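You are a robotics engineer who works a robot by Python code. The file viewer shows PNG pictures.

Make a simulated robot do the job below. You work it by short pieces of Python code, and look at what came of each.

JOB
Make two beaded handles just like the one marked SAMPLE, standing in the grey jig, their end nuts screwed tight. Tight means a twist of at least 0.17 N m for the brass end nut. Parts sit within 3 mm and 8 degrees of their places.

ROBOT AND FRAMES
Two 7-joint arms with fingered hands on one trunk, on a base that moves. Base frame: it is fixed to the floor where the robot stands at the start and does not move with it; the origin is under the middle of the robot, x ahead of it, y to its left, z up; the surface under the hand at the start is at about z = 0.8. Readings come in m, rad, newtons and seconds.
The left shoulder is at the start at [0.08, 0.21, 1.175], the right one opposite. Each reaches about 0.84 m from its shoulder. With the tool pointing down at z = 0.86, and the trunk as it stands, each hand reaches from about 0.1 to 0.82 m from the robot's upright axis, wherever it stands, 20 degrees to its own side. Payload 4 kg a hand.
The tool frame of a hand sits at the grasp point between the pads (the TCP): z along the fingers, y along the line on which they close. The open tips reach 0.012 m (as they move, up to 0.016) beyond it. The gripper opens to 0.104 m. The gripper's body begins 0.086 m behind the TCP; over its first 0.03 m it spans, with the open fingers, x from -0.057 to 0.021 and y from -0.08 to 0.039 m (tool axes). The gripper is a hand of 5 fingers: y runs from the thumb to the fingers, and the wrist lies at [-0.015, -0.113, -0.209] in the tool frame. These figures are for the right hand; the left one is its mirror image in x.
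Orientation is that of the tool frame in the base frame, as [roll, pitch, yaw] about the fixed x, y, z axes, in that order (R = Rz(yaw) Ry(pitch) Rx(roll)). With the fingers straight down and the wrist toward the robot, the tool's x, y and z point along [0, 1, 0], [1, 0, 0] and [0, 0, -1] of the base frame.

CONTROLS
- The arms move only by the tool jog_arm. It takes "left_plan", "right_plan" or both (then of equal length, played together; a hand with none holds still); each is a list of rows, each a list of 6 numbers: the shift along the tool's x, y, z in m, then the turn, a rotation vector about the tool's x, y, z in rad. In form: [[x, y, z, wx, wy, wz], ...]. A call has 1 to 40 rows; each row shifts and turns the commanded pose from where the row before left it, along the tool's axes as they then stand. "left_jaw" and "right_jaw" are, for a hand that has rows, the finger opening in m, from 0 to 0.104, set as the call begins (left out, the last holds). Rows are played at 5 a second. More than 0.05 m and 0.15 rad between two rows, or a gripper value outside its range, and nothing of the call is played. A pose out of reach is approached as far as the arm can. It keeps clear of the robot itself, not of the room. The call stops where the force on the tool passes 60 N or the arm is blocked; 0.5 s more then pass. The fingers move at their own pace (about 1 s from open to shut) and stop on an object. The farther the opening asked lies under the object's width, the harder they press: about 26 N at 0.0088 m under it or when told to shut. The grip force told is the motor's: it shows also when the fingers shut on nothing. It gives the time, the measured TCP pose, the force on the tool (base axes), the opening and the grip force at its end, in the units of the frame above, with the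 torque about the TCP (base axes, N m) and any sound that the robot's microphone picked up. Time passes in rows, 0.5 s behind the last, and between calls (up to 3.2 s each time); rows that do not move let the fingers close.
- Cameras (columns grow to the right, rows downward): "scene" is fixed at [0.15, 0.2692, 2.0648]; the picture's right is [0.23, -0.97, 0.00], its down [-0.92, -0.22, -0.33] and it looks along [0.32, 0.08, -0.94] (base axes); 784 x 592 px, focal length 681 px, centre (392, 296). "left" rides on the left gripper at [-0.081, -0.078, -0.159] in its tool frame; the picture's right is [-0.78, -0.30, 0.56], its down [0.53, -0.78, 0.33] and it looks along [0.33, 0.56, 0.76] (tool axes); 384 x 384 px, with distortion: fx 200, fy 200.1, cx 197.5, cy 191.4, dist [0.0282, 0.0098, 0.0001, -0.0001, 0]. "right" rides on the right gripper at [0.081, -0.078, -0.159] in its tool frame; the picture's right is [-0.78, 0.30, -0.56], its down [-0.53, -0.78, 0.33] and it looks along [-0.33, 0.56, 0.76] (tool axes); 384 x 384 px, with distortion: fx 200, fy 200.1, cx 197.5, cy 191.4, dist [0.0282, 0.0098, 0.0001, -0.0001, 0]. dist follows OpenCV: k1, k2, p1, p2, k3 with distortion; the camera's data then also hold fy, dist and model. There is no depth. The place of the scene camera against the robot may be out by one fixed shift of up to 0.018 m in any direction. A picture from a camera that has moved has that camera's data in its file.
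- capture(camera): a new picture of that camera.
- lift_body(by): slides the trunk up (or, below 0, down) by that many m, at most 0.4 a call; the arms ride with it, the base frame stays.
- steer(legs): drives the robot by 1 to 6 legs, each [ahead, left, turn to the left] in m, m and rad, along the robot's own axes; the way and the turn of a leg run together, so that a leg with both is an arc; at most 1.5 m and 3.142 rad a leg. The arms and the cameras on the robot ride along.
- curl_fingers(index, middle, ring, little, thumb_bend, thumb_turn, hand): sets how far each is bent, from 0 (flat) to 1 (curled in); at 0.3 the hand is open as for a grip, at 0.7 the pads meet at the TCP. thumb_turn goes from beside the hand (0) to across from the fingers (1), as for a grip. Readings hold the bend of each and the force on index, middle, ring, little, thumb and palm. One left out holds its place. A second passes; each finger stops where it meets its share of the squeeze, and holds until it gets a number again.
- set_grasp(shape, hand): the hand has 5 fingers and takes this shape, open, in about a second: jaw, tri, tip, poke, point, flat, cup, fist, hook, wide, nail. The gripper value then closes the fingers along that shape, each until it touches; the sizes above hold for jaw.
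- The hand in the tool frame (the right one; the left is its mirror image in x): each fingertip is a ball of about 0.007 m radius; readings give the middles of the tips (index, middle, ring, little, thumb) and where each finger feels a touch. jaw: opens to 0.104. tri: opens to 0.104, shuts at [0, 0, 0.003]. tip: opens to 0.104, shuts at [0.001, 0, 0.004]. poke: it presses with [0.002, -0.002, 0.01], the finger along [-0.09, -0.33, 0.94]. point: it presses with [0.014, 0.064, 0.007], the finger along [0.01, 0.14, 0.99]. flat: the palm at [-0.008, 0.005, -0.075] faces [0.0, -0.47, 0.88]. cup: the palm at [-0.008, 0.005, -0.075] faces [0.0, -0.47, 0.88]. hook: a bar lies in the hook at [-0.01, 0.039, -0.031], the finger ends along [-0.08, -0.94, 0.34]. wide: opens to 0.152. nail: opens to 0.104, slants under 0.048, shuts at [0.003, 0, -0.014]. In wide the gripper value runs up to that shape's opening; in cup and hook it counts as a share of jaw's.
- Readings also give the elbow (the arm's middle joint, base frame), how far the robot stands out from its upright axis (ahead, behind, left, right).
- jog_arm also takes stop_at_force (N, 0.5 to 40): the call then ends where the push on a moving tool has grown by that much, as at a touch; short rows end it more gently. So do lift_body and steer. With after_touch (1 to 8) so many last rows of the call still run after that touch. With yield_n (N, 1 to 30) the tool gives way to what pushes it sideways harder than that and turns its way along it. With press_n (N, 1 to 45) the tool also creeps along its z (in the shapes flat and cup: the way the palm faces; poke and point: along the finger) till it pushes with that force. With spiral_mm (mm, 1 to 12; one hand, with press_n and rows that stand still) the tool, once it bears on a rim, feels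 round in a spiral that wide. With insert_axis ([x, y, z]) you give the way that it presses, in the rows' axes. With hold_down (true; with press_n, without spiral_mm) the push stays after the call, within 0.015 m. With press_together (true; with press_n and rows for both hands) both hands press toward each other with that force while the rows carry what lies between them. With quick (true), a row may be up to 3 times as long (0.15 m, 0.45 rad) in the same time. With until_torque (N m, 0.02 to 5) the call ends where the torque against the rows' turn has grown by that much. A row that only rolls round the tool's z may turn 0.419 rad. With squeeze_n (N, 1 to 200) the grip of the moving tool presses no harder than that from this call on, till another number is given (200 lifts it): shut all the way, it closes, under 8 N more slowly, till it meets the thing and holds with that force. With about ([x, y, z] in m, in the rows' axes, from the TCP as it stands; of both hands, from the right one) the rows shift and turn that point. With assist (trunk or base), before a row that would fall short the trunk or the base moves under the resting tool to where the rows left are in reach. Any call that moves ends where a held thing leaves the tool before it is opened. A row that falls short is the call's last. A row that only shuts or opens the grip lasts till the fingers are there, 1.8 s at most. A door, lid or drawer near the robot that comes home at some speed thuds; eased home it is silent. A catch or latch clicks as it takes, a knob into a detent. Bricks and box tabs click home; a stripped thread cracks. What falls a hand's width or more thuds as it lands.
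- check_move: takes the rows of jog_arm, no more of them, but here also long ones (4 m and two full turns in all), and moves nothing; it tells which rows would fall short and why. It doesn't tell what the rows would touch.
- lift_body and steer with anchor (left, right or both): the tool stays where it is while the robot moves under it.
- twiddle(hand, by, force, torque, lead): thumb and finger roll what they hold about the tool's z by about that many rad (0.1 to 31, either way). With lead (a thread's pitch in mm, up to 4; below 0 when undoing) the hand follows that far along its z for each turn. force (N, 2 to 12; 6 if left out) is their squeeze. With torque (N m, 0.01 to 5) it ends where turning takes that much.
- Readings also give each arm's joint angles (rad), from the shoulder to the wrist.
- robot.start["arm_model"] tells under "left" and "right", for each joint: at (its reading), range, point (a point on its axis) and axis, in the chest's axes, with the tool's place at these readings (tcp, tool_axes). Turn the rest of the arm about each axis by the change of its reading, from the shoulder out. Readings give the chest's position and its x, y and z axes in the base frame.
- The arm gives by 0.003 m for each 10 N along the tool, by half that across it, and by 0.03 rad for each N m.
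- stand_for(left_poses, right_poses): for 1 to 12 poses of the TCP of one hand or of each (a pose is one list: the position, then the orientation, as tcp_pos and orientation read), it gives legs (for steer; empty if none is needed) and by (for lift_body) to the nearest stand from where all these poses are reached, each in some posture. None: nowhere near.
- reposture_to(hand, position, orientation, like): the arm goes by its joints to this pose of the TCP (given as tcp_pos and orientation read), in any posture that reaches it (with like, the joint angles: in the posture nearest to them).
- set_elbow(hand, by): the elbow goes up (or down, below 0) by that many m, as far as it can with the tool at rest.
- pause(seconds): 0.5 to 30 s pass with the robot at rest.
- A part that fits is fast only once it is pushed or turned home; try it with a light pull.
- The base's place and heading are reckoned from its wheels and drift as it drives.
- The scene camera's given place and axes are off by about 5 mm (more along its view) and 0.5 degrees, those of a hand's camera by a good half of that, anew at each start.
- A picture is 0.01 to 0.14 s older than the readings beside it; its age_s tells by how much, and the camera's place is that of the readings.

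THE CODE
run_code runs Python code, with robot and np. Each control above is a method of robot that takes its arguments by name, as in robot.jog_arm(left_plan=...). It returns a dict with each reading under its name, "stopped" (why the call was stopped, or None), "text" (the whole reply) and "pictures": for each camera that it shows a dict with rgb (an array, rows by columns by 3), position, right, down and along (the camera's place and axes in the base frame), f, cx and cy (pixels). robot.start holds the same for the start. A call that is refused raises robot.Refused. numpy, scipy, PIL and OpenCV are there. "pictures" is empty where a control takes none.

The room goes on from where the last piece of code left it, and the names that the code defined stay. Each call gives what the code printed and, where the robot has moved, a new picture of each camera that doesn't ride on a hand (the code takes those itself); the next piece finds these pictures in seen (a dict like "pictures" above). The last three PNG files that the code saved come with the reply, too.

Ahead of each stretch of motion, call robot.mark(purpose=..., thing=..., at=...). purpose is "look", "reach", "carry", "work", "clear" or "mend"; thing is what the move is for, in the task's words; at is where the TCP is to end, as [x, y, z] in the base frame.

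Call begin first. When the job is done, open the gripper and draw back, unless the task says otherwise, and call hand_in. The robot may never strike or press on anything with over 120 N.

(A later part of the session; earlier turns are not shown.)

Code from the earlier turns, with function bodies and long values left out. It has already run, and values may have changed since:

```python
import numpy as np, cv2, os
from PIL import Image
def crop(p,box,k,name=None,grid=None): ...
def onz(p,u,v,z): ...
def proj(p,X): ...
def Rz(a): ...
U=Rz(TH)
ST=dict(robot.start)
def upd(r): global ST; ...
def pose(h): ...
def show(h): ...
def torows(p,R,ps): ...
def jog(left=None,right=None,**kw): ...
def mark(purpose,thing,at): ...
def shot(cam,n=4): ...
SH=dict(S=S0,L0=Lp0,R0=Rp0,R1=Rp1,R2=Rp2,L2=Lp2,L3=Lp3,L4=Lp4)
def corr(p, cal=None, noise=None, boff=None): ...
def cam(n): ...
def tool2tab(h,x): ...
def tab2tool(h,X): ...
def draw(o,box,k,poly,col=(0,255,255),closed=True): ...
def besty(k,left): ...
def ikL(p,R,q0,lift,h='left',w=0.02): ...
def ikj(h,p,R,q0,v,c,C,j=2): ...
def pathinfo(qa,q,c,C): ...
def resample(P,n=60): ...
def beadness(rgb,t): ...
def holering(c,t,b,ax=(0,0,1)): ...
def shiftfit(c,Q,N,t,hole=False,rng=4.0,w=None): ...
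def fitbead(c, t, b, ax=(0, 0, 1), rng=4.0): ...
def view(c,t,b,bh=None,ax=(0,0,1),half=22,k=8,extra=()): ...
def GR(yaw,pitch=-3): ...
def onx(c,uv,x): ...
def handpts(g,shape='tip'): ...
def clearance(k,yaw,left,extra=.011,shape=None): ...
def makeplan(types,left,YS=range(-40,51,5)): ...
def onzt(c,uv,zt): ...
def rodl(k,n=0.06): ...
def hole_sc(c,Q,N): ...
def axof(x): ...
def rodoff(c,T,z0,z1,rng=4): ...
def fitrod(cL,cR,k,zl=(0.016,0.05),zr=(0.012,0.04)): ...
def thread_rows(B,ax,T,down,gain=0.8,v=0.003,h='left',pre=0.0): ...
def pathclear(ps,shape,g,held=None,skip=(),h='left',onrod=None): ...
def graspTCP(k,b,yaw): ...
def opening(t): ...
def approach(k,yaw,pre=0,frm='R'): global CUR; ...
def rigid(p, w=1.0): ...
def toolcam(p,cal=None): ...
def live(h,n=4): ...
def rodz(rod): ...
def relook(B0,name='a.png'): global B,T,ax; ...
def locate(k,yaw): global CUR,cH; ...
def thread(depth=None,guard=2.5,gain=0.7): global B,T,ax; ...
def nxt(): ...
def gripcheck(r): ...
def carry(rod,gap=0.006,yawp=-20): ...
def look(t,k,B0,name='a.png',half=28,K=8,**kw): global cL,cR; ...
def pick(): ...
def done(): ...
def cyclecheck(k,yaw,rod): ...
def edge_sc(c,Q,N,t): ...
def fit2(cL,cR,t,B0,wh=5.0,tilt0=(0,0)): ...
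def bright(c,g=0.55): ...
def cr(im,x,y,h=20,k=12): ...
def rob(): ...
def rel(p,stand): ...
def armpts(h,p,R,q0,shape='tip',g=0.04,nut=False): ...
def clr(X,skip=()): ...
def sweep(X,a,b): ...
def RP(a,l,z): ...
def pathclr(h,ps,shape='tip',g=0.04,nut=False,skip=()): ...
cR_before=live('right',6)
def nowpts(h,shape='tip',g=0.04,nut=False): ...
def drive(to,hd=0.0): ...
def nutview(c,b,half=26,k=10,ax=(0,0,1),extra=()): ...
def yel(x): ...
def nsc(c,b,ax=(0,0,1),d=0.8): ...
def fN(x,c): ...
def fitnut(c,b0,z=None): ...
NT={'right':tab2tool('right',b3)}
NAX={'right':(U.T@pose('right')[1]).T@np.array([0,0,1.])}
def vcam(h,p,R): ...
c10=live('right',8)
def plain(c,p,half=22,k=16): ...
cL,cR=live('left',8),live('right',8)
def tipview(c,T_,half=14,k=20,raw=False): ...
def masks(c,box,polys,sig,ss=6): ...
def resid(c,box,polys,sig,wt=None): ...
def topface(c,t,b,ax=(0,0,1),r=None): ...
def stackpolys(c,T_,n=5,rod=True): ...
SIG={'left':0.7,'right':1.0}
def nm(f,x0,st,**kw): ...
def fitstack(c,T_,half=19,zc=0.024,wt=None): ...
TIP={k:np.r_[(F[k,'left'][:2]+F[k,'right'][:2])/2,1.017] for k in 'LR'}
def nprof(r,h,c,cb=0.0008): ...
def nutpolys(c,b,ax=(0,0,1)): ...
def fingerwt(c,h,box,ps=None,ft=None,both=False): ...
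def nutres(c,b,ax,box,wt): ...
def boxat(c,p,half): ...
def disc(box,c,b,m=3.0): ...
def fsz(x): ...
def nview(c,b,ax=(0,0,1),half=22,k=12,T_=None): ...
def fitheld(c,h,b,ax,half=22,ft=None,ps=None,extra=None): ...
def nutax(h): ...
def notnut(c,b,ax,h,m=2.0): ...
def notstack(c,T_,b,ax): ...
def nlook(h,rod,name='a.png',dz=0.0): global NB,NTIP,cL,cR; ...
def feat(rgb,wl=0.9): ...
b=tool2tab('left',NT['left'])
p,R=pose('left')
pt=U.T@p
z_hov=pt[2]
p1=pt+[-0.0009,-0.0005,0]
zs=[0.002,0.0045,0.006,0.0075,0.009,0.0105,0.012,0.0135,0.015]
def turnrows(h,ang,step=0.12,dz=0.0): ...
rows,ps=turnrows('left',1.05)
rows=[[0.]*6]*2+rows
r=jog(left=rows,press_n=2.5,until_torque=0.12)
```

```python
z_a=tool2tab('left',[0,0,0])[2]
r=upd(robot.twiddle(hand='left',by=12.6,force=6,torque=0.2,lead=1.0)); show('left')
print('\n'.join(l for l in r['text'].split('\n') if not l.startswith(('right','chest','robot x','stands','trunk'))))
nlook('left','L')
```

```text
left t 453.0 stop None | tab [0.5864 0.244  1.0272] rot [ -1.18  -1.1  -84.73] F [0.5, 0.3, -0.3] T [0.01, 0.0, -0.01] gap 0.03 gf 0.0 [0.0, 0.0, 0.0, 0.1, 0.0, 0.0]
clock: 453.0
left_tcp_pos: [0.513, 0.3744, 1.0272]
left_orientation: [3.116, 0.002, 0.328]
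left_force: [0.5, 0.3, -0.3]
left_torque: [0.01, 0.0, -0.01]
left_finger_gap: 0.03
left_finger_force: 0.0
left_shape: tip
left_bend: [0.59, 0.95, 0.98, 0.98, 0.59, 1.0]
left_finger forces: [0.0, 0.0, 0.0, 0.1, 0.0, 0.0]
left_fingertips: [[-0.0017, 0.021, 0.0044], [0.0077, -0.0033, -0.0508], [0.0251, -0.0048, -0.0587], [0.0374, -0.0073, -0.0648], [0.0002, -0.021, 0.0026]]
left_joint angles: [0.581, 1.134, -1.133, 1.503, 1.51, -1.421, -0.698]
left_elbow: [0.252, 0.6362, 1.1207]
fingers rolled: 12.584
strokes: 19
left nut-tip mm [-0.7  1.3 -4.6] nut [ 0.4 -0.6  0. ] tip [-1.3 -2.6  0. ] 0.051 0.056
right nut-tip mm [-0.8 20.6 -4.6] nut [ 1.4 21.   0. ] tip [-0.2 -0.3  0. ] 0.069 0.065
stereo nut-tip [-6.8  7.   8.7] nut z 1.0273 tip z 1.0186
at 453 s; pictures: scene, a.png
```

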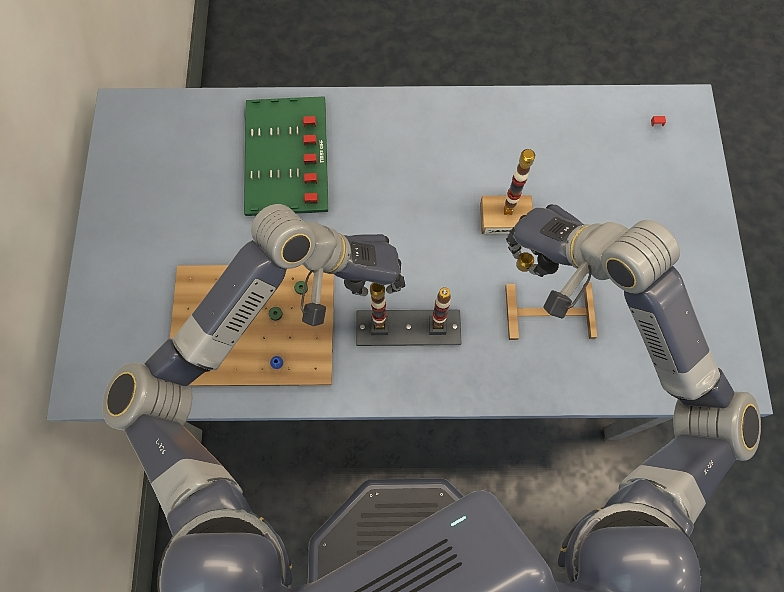

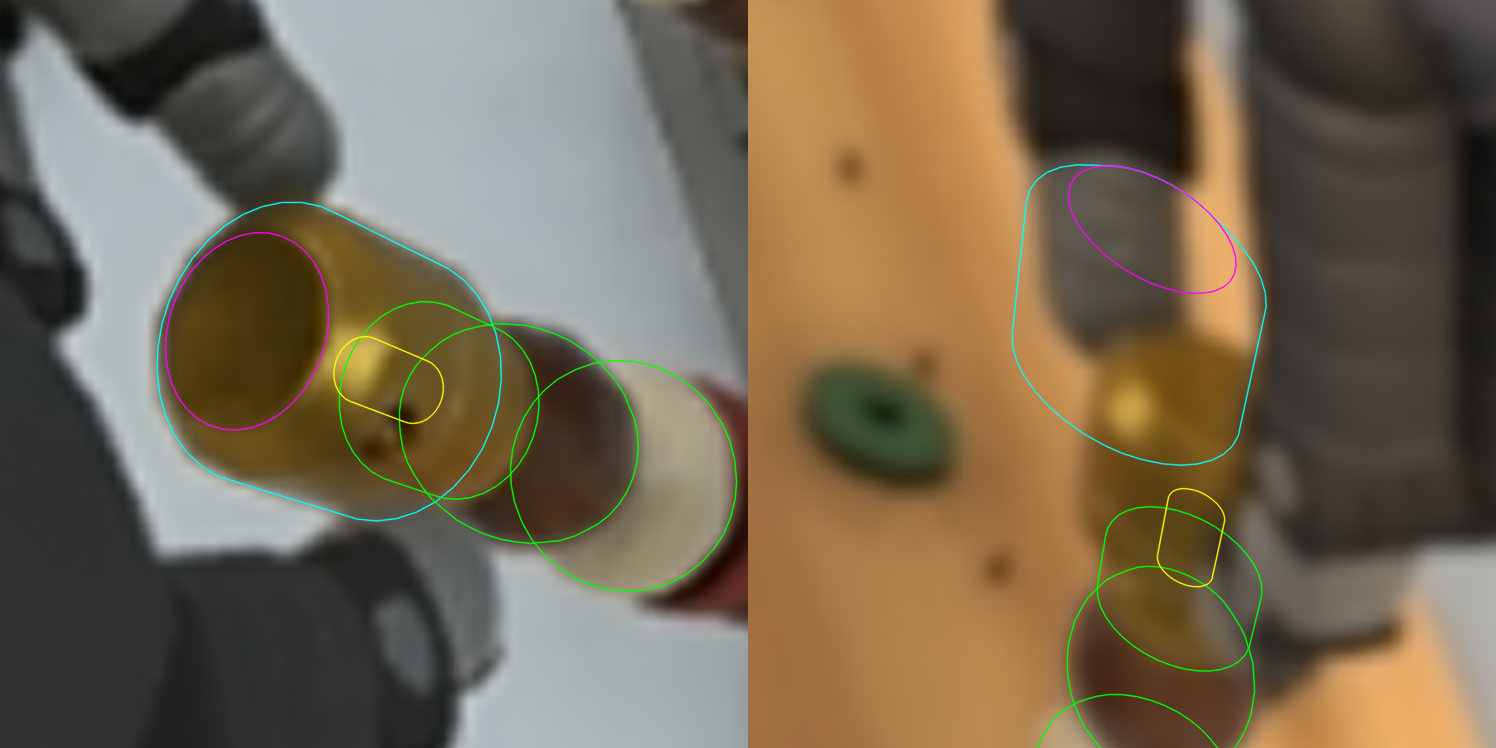

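```python
def tw(h,**kw):
    r=upd(robot.twiddle(hand=h,**kw)); show(h); o='right' if h=='left' else 'left'
    print('\n'.join(l for l in r['text'].split('\n') if not l.startswith((o,'chest','robot x','stands','trunk',h+'_')))); return r
def ownlook(h,rod,name='a.png'):
    c=live(h,8); b=tool2tab(h,NT[h]); ax=np.array([0,0,1.])
    nb,e=fitheld(c,h,b,ax,extra=notstack(c,TIP[rod],b,ax)); tp,e2=fitstack(c,TIP[rod],half=22,zc=0.045,wt=notnut(c,nb,ax,h))
    d=nb-c['position']; hz=d[:2]/np.linalg.norm(d[:2]); along=(nb-tp)[:2]@hz; perp=(nb-tp)[:2]@np.array([-hz[1],hz[0]]); dz=nb[2]-tp[2]+along*(-d[2]/np.linalg.norm(d[:2]))
    print('nut foot - tip %.1f mm, gap to bead %.1f mm, sideways %.1f'%(dz*1e3,dz*1e3+10.2,perp*1e3),'nut in tool',np.round(tab2tool(h,np.r_[tp[:2],tp[2]+dz])*1e3,1))
    Image.fromarray(np.hstack([nview(c,nb,ax,34,11,tp),crop(c,boxat(c,nb+[0,0,.002],34),11)])).save(name); return c
r=tw('left',by=19,force=8,torque=0.25,lead=1.7)
c=ownlook('left','L')
```

```text
left t 493.2 stop None | tab [0.5872 0.2454 1.0216] rot [ -1.18  -1.1  -84.73] F [-0.2, -0.2, -0.8] T [-0.02, 0.04, -0.01] gap 0.0301 gf 0.1 [0.0, 0.0, 0.0, 0.0, 0.0, 0.0]
clock: 493.2
fingers rolled: 19.199
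strokes: 19
nut foot - tip -8.1 mm, gap to bead 2.1 mm, sideways 0.2 nut in tool [ 0.4 -0.3 12.7]
at 493 s; pictures: scene, a.png
```

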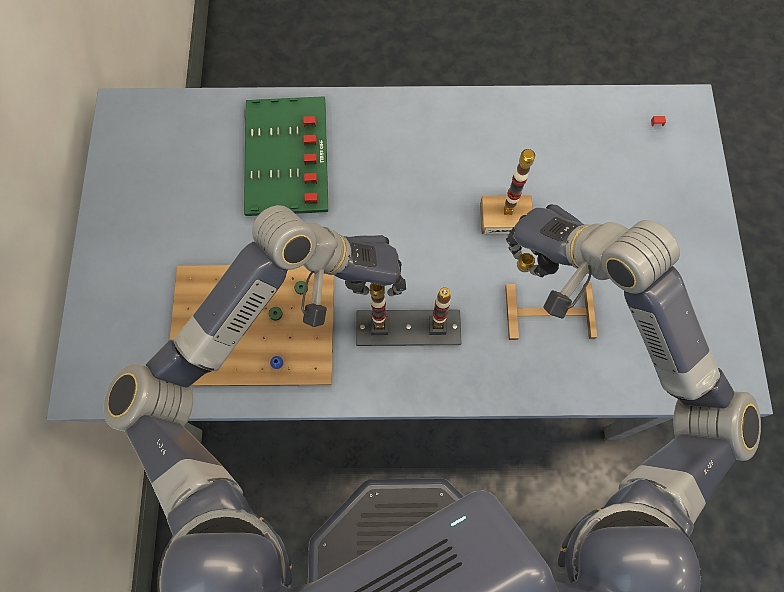

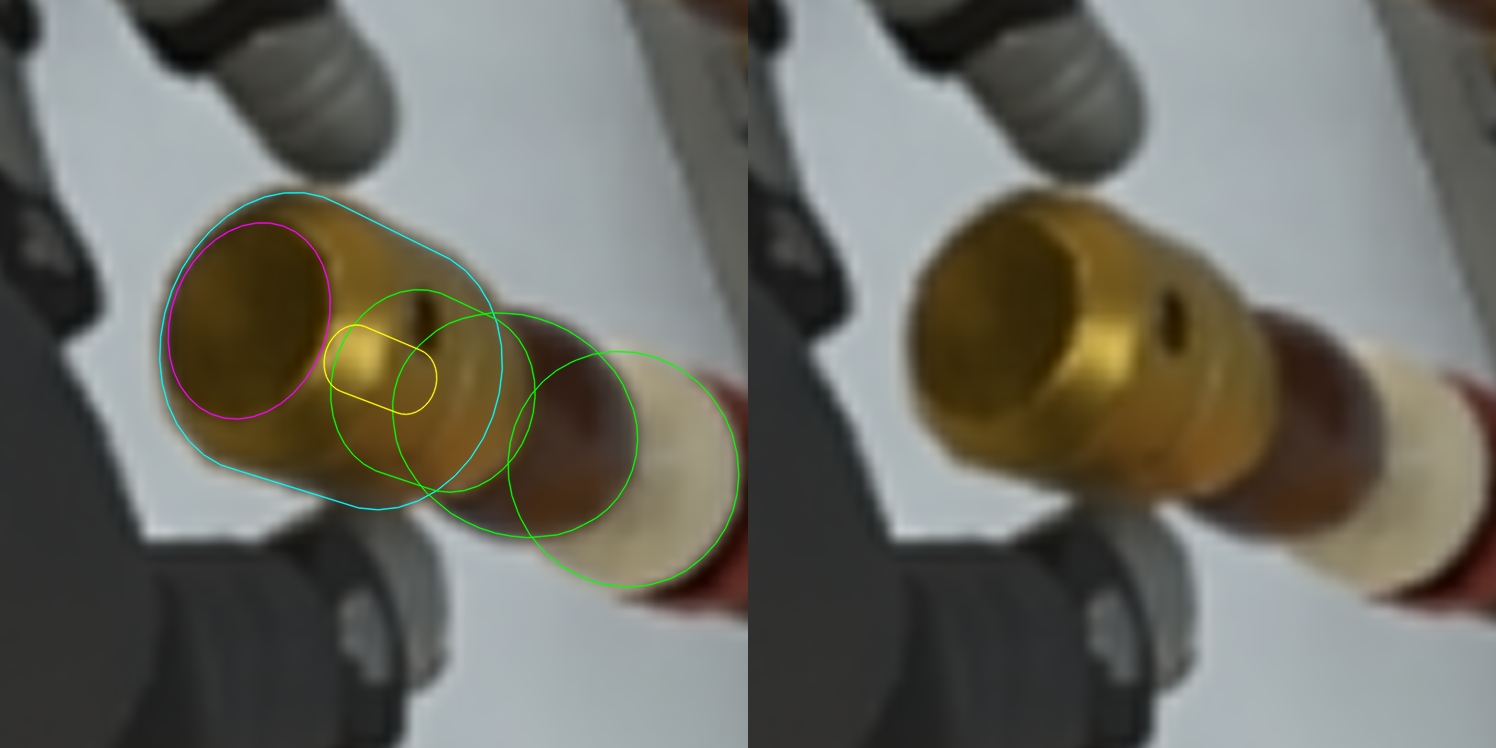

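```python
print(r['text'])
cR=live('right',10); sS=corr(shot('scene',10))
A1=crop(cR,boxat(cR,TIP['L']-[0,0,.01],26),14); A2=crop(sS,(360,272,396,308),20)[:728,:728]; A3=crop(sS,(508,140,544,176),20)
h_=min(A1.shape[0],A2.shape[0]); Image.fromarray(np.hstack([A1[:h_],A2[:h_],A3[:h_]])).save('a.png')
```

```text
clock: 493.2
left_tcp_pos: [0.5135, 0.376, 1.0216]
left_orientation: [3.116, 0.002, 0.328]
left_force: [-0.2, -0.2, -0.8]
left_mean force: [0.11, 0.02, 0.03]
left_torque: [-0.02, 0.04, -0.01]
left_finger_gap: 0.0301
left_finger_force: 0.1
left_shape: tip
left_bend: [0.59, 0.95, 0.97, 0.99, 0.62, 1.0]
left_finger forces: [0.0, 0.0, 0.0, 0.0, 0.0, 0.0]
left_fingertips: [[-0.0058, 0.0213, 0.004], [0.0077, -0.0033, -0.0508], [0.0248, -0.0062, -0.0581], [0.0374, -0.0073, -0.0648], [0.006, -0.0195, 0.0028]]
left_joint angles: [0.581, 1.124, -1.138, 1.499, 1.503, -1.415, -0.705]
left_elbow: [0.249, 0.6372, 1.116]
right_tcp_pos: [0.5813, 0.1593, 1.1037]
right_orientation: [3.113, 0.004, 2.541]
right_force: [0.3, 0.1, 0.2]
right_mean force: [-0.08, 0.1, -0.9]
right_torque: [0.0, 0.0, 0.03]
right_finger_gap: 0.0181
right_finger_force: 9.6
right_shape: tip
right_bend: [0.63, 1.0, 1.0, 1.0, 0.62, 1.0]
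right_finger forces: [9.9, 0.2, 0.0, 0.0, 9.9, 0.0]
right_fingertips: [[0.0006, 0.0146, 0.0035], [-0.0079, -0.0028, -0.0597], [-0.0255, -0.0038, -0.0647], [-0.037, -0.0058, -0.0707], [-0.0003, -0.0193, 0.0026]]
right_touch: [[-0.0001, 0.0113, 0.0039], -, -, -, [-0.0001, -0.013, 0.0021]]
right_joint angles: [0.805, 1.127, -0.895, 1.765, 1.206, -1.587, -0.072]
right_elbow: [0.3959, -0.1352, 1.1157]
trunk travel left (down, up): [-0.629, 0.211]
robot x, y, heading: [0.0533, 0.2103, 0.237]
stands out: [0.561, 0.27, 0.449, 0.489]
chest position: [0.0556, 0.2084, 1.2538]
chest axes: [[0.9729, 0.2312, -0.0029], [-0.2312, 0.9729, 0.0003], [0.0029, 0.0004, 1.0]]
fingers rolled: 19.199
strokes: 19
at 493 s; pictures: none, as the robot has not moved
```

```python
print(A1.shape,A2.shape,A3.shape)
Image.fromarray(np.hstack([A1[:h_],A2[:h_],A3[:h_]])).resize((1626,540)).save('c.png')
```

```text
(728, 728, 3) (720, 720, 3) (720, 720, 3)
at 493 s; pictures: c.png
```

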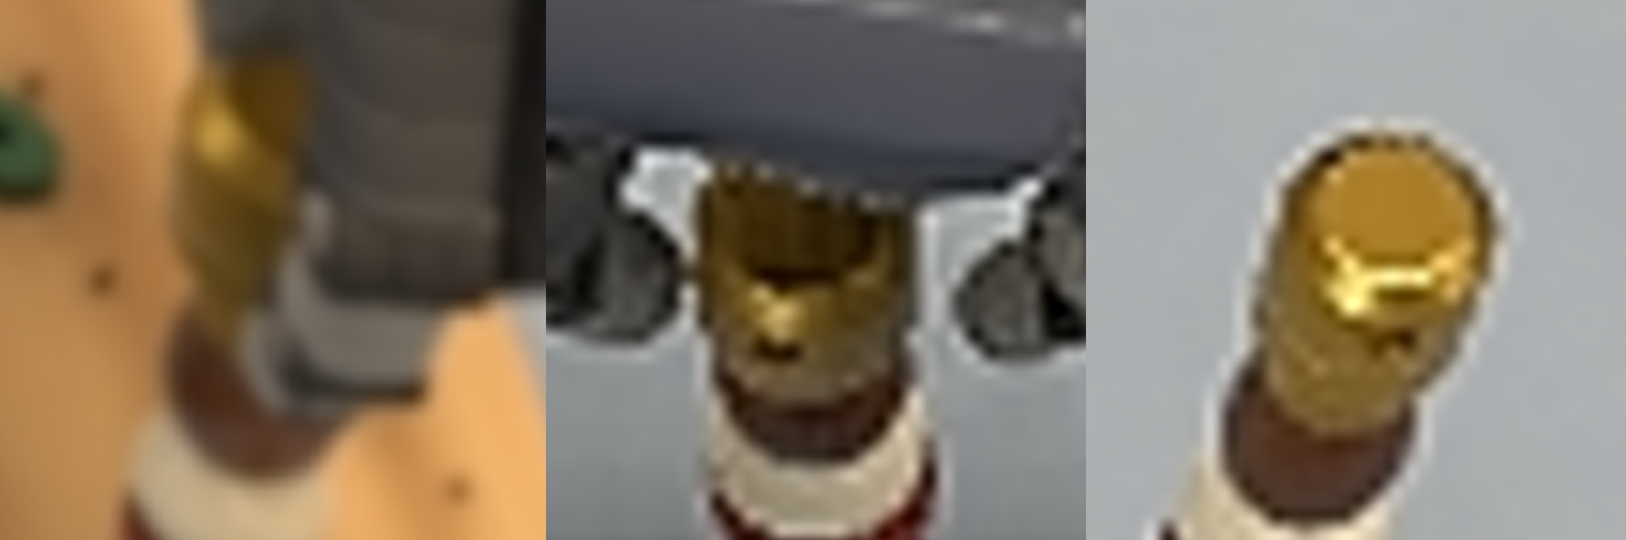

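```python
def gapfit(c,T_,dz0,half=26,wt=None,n=5,k=11,zc=0.02):
    box=boxat(c,T_-[0,0,zc],half); w=wt(box) if wt else None
    def P(x): T2=T_+np.r_[x[:2]*1e-3,0]; return stackpolys(c,T2,n,rod=False)+nutpolys(c,T2+[0,0,x[2]*1e-3-0.0102])
    f=lambda x:resid(c,box,P(x),SIG.get(c.get('hand'),0.6),w)[0]
    r=nm(f,[0,0,dz0],1.5); r=nm(f,r.x,0.5); o=crop(c,box,k)
    for Q in P(r.x): draw(o,box,k,Q)
    return np.round(r.x,2),round(r.fun,4),o
TS=onz(c10,457/2,672/2,1.034); print(TS)
x,e,o1=gapfit(c10,TS,0,half=34,k=9,zc=0.012); print('sample, right cam',x,e)
c=live('left',10); x,e,o2=gapfit(c,TIP['L'],2,half=34,k=9,wt=lambda box:fingerwt(c,'left',box),zc=0.015); print('left nut',x,e)
Image.fromarray(np.hstack([o1,o2])).save('a.png'); Image.fromarray(cv2.resize(c['rgb'].astype(np.uint8),None,fx=2,fy=2)).save('b.png')
```

```text
[ 0.8222 -0.0105  1.034 ]
sample, right cam [-0.29  2.41  3.61] 0.026
left nut [-1.59 -0.32  1.77] 0.0673
at 493 s; pictures: a.png, b.png
```

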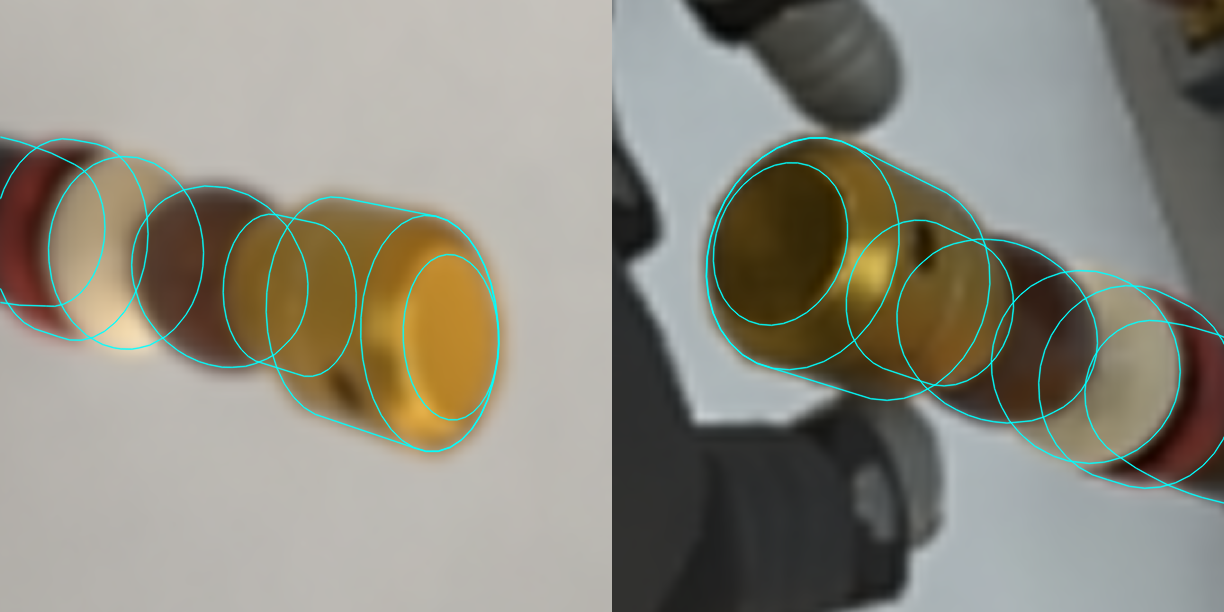

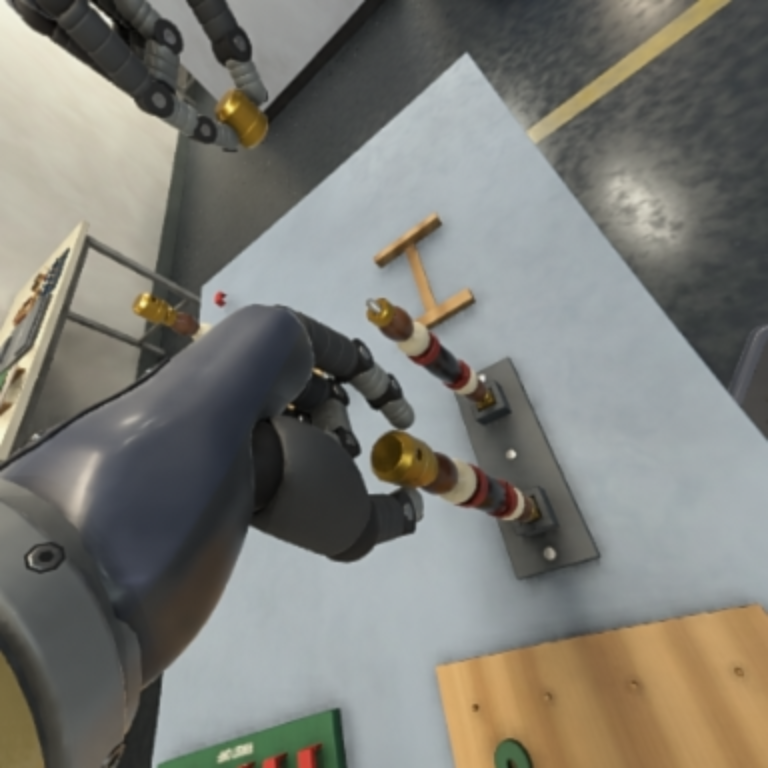

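```python
c=live('left',16)
Image.fromarray(np.hstack([crop(cR_before,(205,0,265,60),9),crop(c,(58,132,103,177),12),crop(c,(98,36,143,81),12)])).save('c.png')
print(list(SH.keys()))
for k,p in SH.items():
    if p.get('hand') in('left','right'):
        cc=cam(k); X=np.array([0.8155,-0.011,1.025]); d=X-cc['position']; q=proj(cc,X)[0]
        if d@cc['along']>0 and 15<q[0]<370 and 15<q[1]<370: print(k,np.round(q),round(np.linalg.norm(d),3),round(np.degrees(np.arcsin(d[2]/np.linalg.norm(d)))))
```

```text
['S', 'L0', 'R0', 'R1', 'R2', 'L2', 'L3', 'L4', 'L5', 'R5', 'L6', 'L7', 'R7', 'S7', 'L8', 'R8', 'L9', 'R9', 'S9', 'L10', 'L11', 'L12', 'R12', 'S12', 'L13', 'R13', 'S13', 'L14', 'R14', 'S14', 'L15', 'R15', 'L16', 'R16', 'S16', 'L17', 'L18', 'L19', 'R19', 'L20', 'R20', 'S20', 'L21', 'S21', 'L22', 'S22', 'L23', 'S23', 'L24', 'S24', 'L25', 'R25', 'L26', 'L27', 'L28', 'R28', 'S28', 'L29', 'L30', 'L31', 'L32', 'R32', 'L33', 'L34', 'L35', 'L36', 'R36', 'L37', 'R37', 'L5t', 'R2t', 'R40']
R0 [158.  25.] 0.435 -27
R1 [276. 165.] 0.432 -28
R2 [105. 210.] 0.564 -1
R5 [104. 211.] 0.565 -1
L7 [185.  40.] 0.328 -14
R7 [105. 211.] 0.565 -1
L8 [185.  40.] 0.328 -14
R8 [105. 211.] 0.565 -1
R9 [105. 211.] 0.565 -1
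R12 [105. 211.] 0.565 -1
R13 [105. 211.] 0.564 -1
R14 [105. 211.] 0.565 -1
R15 [105. 211.] 0.565 -1
R16 [105. 211.] 0.565 -1
R19 [105. 211.] 0.565 -1
L20 [307.  54.] 0.512 0
R20 [105. 210.] 0.564 -1
L21 [337.  46.] 0.476 3
L22 [342.  43.] 0.478 4
L23 [344.  40.] 0.478 5
L36 [176.  60.] 0.373 -24
L37 [156.  34.] 0.358 -22
R2t [105. 210.] 0.563 -1
at 493 s; pictures: c.png
```

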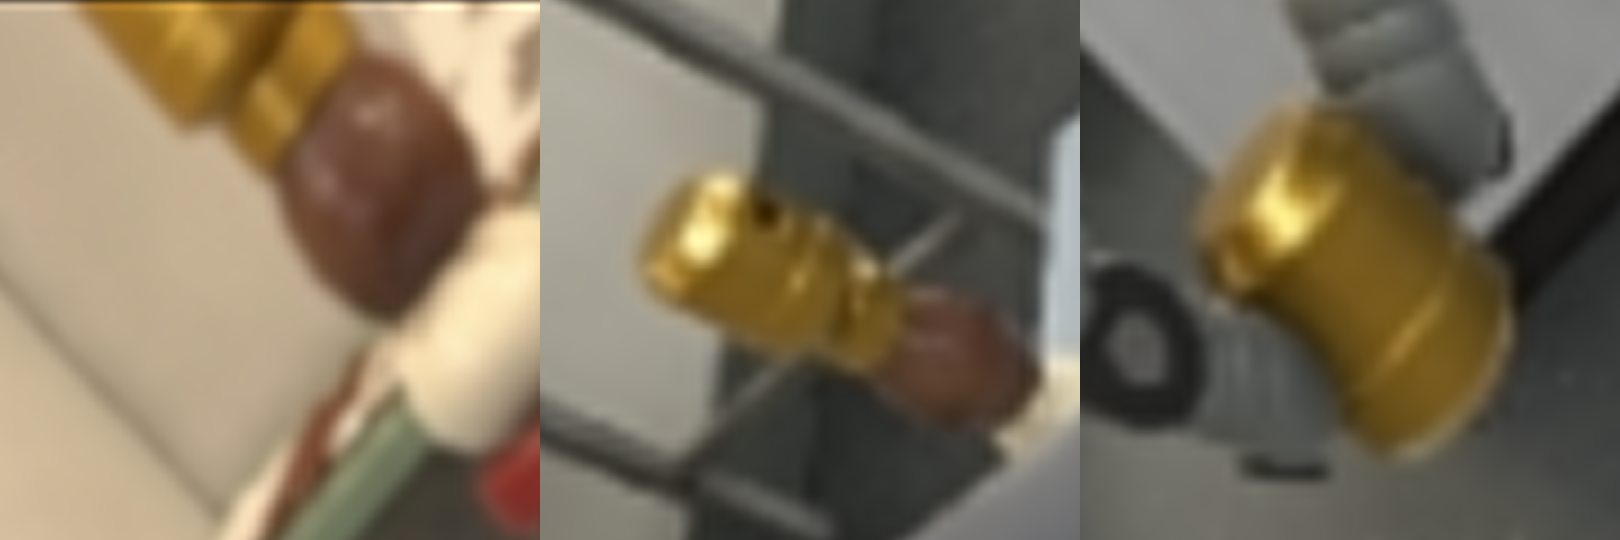

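```python
ims=[]
for cc,px in ((cam('L7'),None),(cam('L37'),None),(c,None)):
    x,e,o=gapfit(cc,np.array([0.8155+(0.002 if cc is c else 0),-0.011,1.036]),2,half=26,k=10,zc=0.012,n=3) if False else (None,None,None)
    def P(x,cc=cc):
        d=np.array([0.8155,-0.011,0])-cc['position']*[1,1,0]; d/=np.linalg.norm(d); T2=np.array([0.8155,-0.011,1.034])+np.array([-d[1],d[0],0])*x[0]*1e-3+[0,0,x[1]*1e-3]
        return stackpolys(cc,T2,3,rod=False)+nutpolys(cc,T2+[0,0,x[2]*1e-3-0.0102])[:1]
    box=boxat(cc,np.array([0.8155,-0.011,1.022]),24)
    best=min((nm(lambda x:resid(cc,box,P(x),0.7)[0],[0,z0,2],1.5) for z0 in(-4,0,4)),key=lambda r:r.fun); print(np.round(best.x,2),best.fun)
    o=crop(cc,box,10); o2=o.copy()
    for Q in P(best.x): draw(o,box,10,Q)
    ims.append(np.vstack([o,o2]))
Image.fromarray(np.hstack(ims)).save('a.png')
b=tool2tab('right',NT['right']); ax=nutax('right'); bb,e=fitheld(c,'right',b,ax,half=26); print((bb-b)*1e3)
Image.fromarray(nview(c,bb,ax,24,15)).save('b.png')
```

```text
[1.58 1.73 2.59] 0.04707829464853755
[1.24 1.94 3.14] 0.07395551254280097
[-0.67  2.03  0.92] 0.09819445948856541
[0.123  1.0371 0.    ]
at 493 s; pictures: a.png, b.png
```

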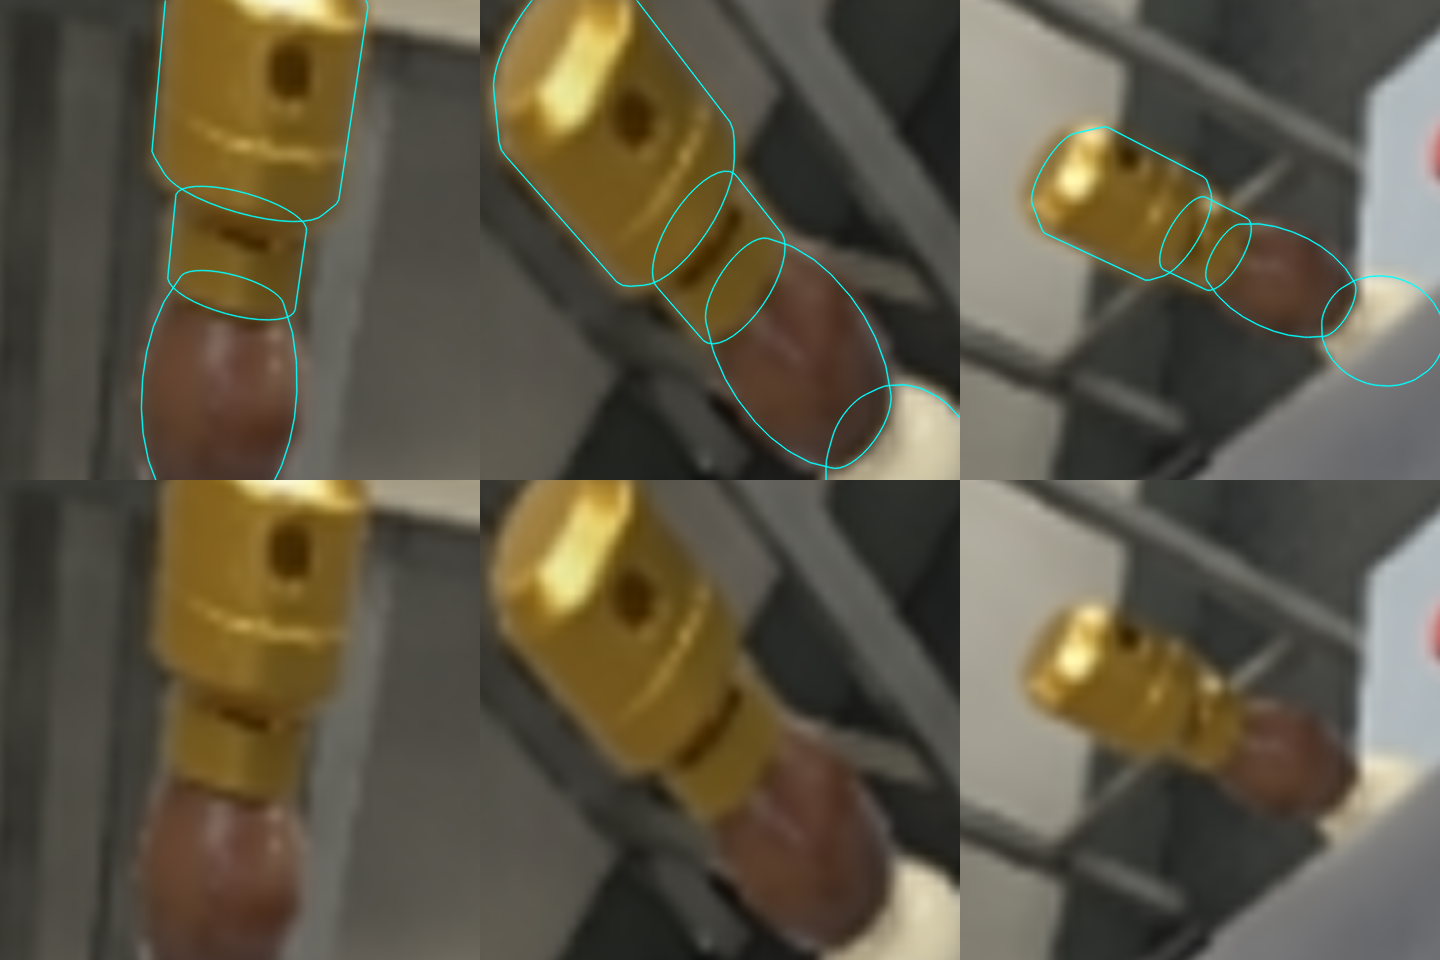

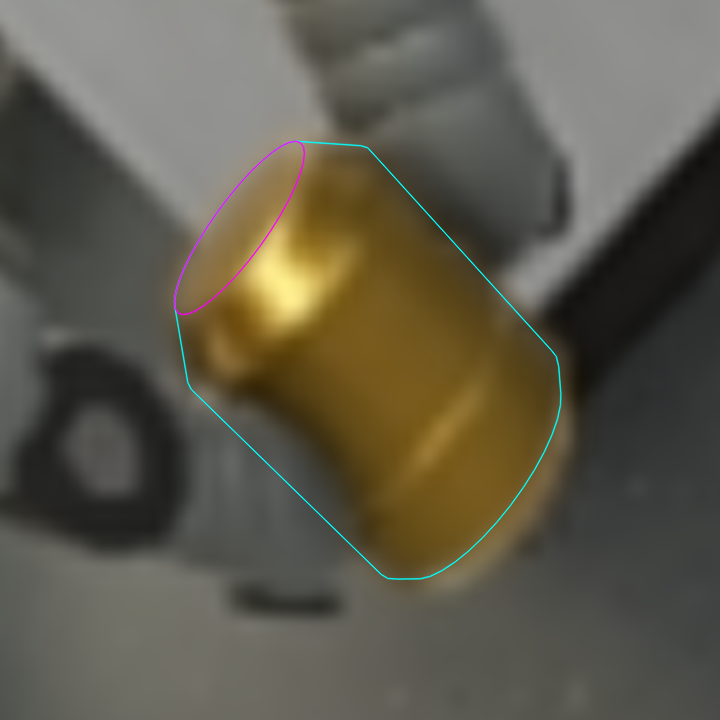

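```python
ftA=[[-0.0017, 0.021, 0.0044], [0.0077, -0.0033, -0.0508], [0.0251, -0.0048, -0.0587], [0.0374, -0.0073, -0.0648], [0.0002, -0.021, 0.0026]]
def dwt(c,T_,gap,fw,m=3):
    def w(box):
        yy,xx=np.mgrid[box[1]:box[3],box[0]:box[2]]; lab=np.zeros(xx.shape,np.uint8)
        for Q in stackpolys(c,T_,3,rod=False)+nutpolys(c,T_+[0,0,gap*1e-3-0.0102])[:1]: cv2.fillConvexPoly(lab,np.round(Q-box[:2]).astype(np.int32),1)
        return cv2.dilate(lab,cv2.getStructuringElement(cv2.MORPH_ELLIPSE,(2*m+1,2*m+1)))*fw(box)
    return w
ims=[]
for cc,ft,g0 in ((cL,ftA,4),(c,None,2)):
    T_=TIP['L']+[-0.0013,-0.0015,0]
    for it in range(2):
        x,e,o=gapfit(cc,T_,g0,half=34,k=11,zc=0.012,n=4,wt=dwt(cc,T_,g0,lambda box:fingerwt(cc,'left',box,cc['tcp'],ft))); T_=T_+np.r_[x[:2]*1e-3,0]; g0=x[2]
    print(x,e,T_); ims.append(o)
Image.fromarray(np.hstack(ims)).save('a.png')
```

```text
[-0.04  0.01  4.14] 0.0494 [0.588  0.2435 1.017 ]
[ 0.09 -0.18  1.82] 0.0525 [0.5876 0.2455 1.017 ]
at 493 s; pictures: a.png
```

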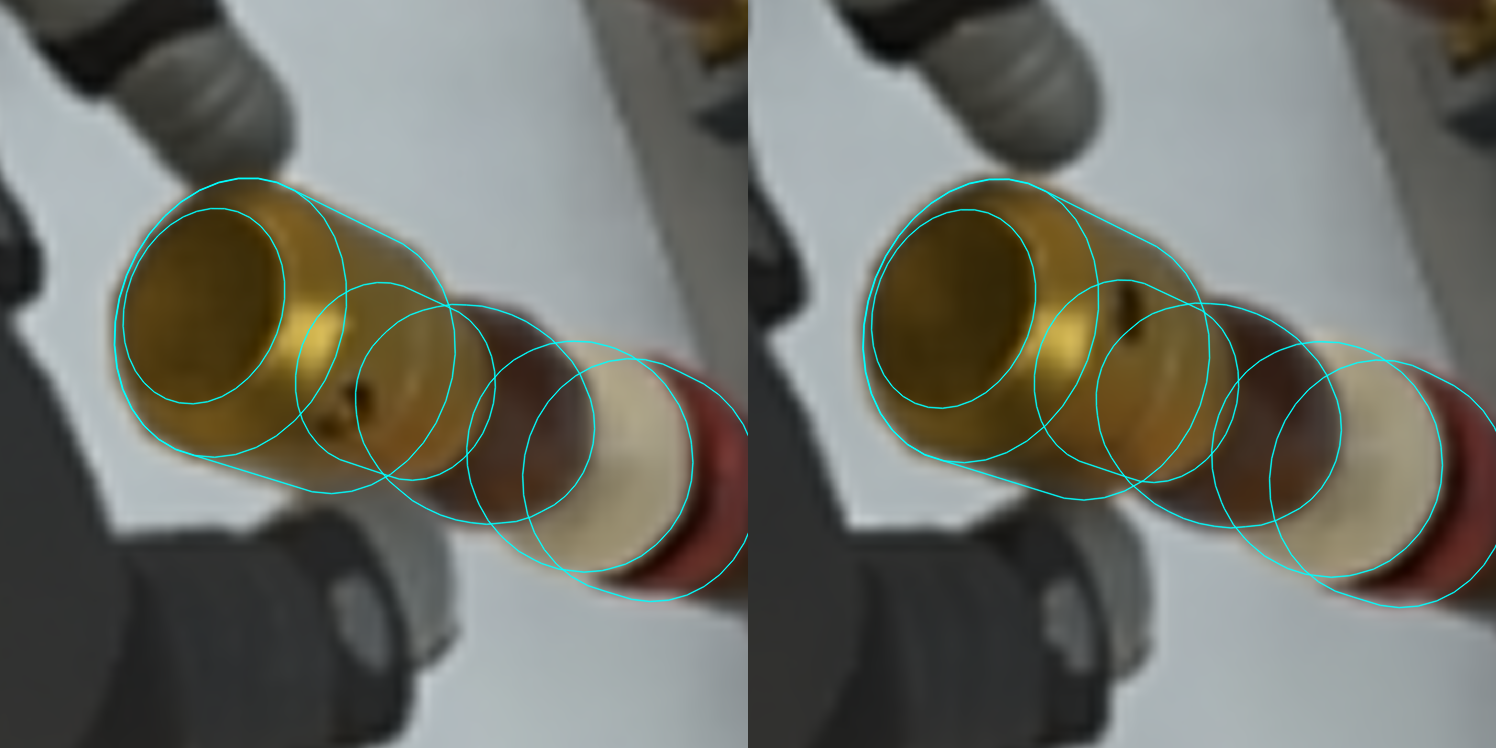

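```python
def gapnow(h,rod,name='a.png',g0=2):
    cc=live(h,12); T_=TIP[rod]+[-0.001,-0.001,0]
    for it in range(2):
        x,e,o=gapfit(cc,T_,g0,half=34,k=11,zc=0.012,n=4,wt=dwt(cc,T_,g0,lambda box:fingerwt(cc,h,box))); T_=T_+np.r_[x[:2]*1e-3,0]; g0=x[2]
    print('gap reading',g0,e,T_,'nut foot in tool',np.round(tab2tool(h,T_+[0,0,g0*1e-3-0.0102])*1e3,1))
    Image.fromarray(np.hstack([o,crop(cc,boxat(cc,T_-[0,0,0.012],34),11)])).save(name); KEEP.append(cc); return cc
KEEP=[]
r=tw('left',by=9,force=8,torque=0.25,lead=0.5)
c=gapnow('left','L')
```

```text
left t 512.2 stop None | tab [0.5877 0.2448 1.0211] rot [ -1.18  -1.1  -84.73] F [0.8, 0.3, 0.8] T [0.0, 0.02, 0.0] gap 0.0321 gf 0.1 [0.0, 0.0, 0.1, 0.0, 0.1, 0.0]
clock: 512.2
fingers rolled: 9.198
strokes: 8
gap reading 2.51 0.0541 [0.5888 0.2449 1.017 ] nut foot in tool [ 1.1 -0.4 11.8]
at 512 s; pictures: scene, a.png
```

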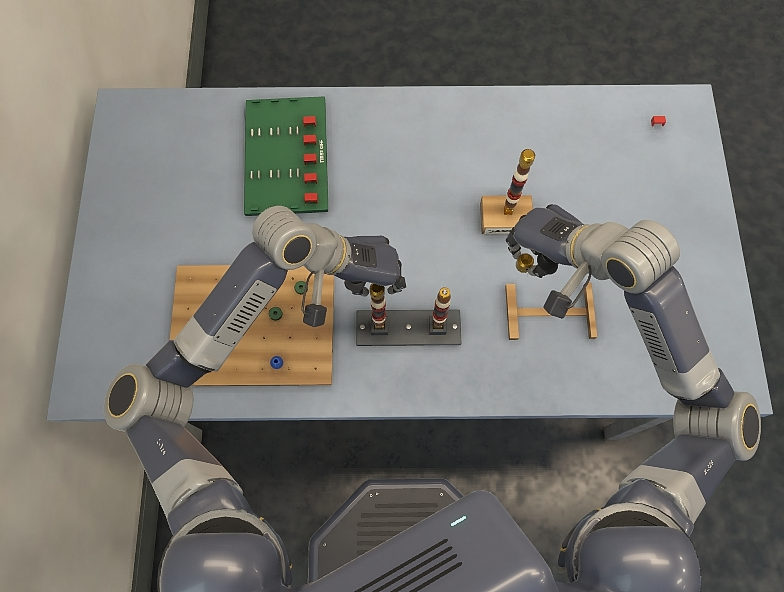

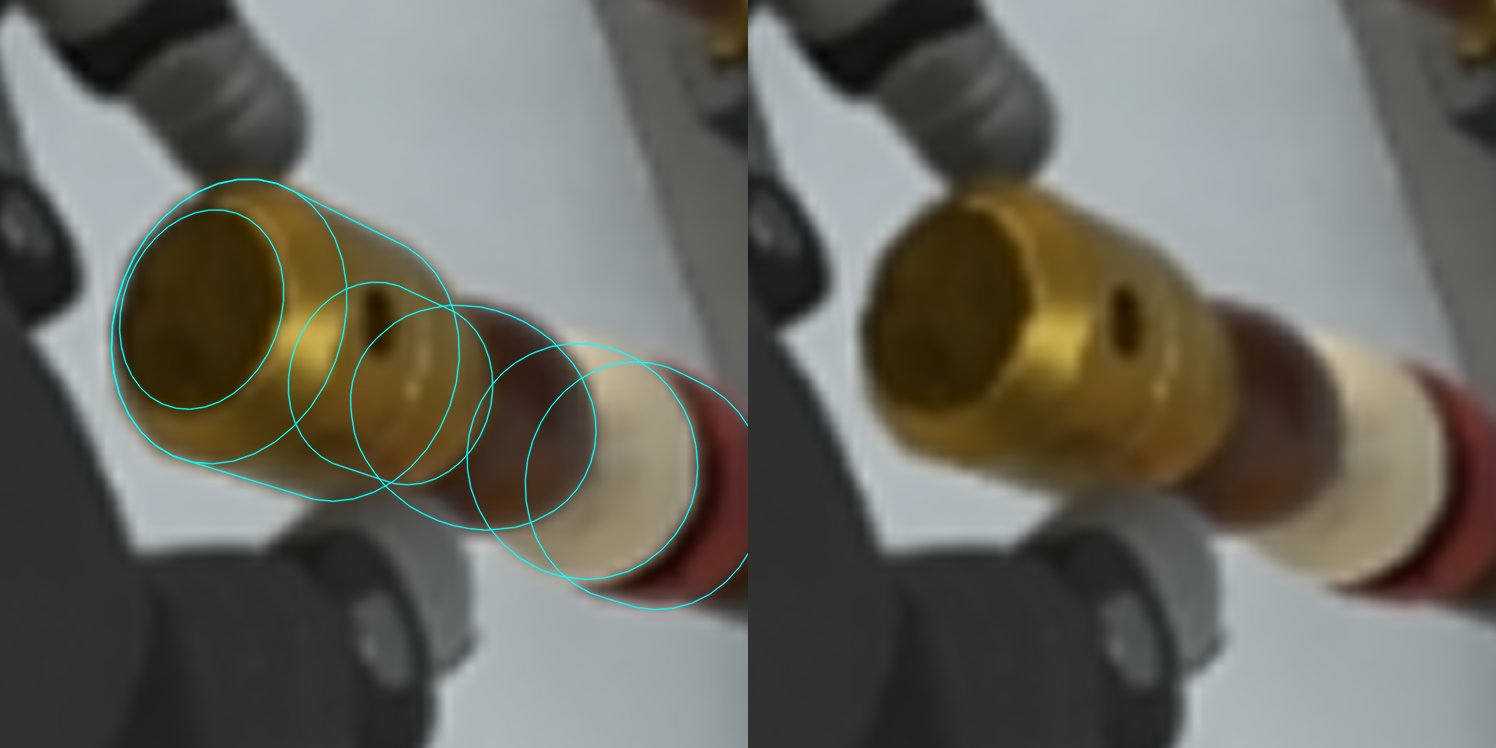

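```python
mark('work','left end nut',tool2tab('left',[0,0,0]))
r=jog(left=[[0.0006,0,-0.002,0,0,0.],[0.]*6,[0.]*6],left_jaw=0.0,squeeze_n=18); print(r.get('left_touch'),np.array(r['left_fingertips'])[[0,4]])
KEEP.append(live('left',8))
tc=np.array([x for x in r['left_touch'] if x]); NT['left']=np.array([0.0004,np.mean(np.array(r['left_fingertips'])[[0,4],1])-0.0003,0.0138])
rows,ps=turnrows('left',0.6,0.04); print(len(rows),robot.check_move(left_plan=rows)['text'].split('\n')[0],pathclr('left',ps,g=0.024,skip=('stackL',))[0][-1])
```

```text
left t 513.5 stop None | tab [0.588  0.244  1.0231] rot [ -1.    -1.01 -84.62] F [0.4, 0.7, -0.1] T [0.03, -0.02, -0.01] gap 0.0232 gf 17.7 [12.9, 0.0, 0.1, 0.0, 12.9, 0.0]
[[-0.0004, 0.0129, 0.0037], None, None, None, [0.0, -0.0115, 0.0028]] [[ 0.0001  0.0164  0.0034]
 [ 0.0002 -0.0173  0.0013]]
15 every row is in reach (0.061, 'stackR')
at 514 s; pictures: scene
```

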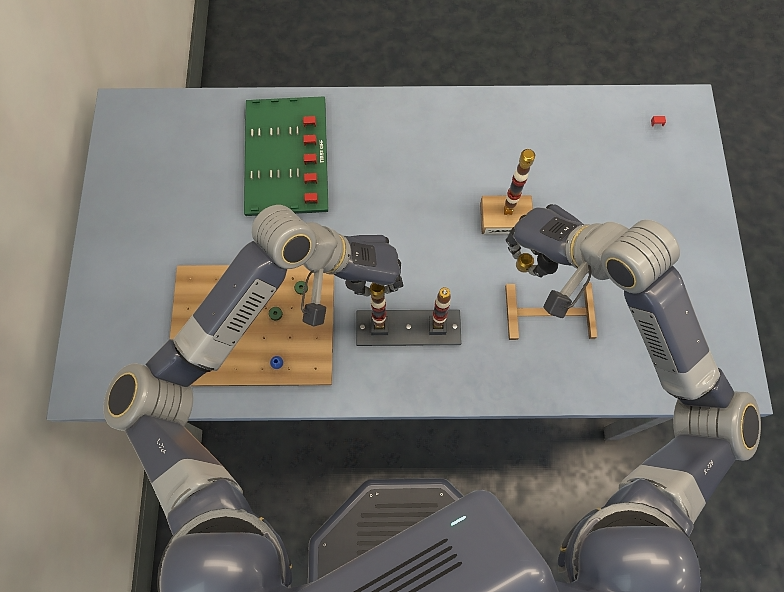

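```python
r=jog(left=rows,until_torque=0.22)
print([l for l in r['text'].split('\n') if l.startswith(('stopped','heard','left_touch','left_fingertips','left_mean'))])
KEEP.append(live('left',8))
Image.fromarray(np.hstack([crop(k_,(180,200,240,260),11) for k_ in KEEP[-2:]])).save('a.png')
```

```text
left t 517.7 stop None | tab [0.5885 0.2437 1.0234] rot [  -1.65   -0.82 -118.65] F [-1.2, 0.2, 0.4] T [0.01, 0.01, 0.14] gap 0.0209 gf 18.8 [15.0, 0.0, 0.0, 0.0, 16.8, 0.0]
['left_fingertips: [[0.0007, 0.0166, 0.0043], [0.0088, -0.0021, -0.0588], [0.0241, -0.0041, -0.0658], [0.0366, -0.006, -0.0699], [-0.0001, -0.0159, 0.0018]]', 'left_touch: [[-0.0002, 0.0126, 0.0032], -, -, -, [0.001, -0.0112, 0.0025]]']
at 518 s; pictures: scene, a.png
```

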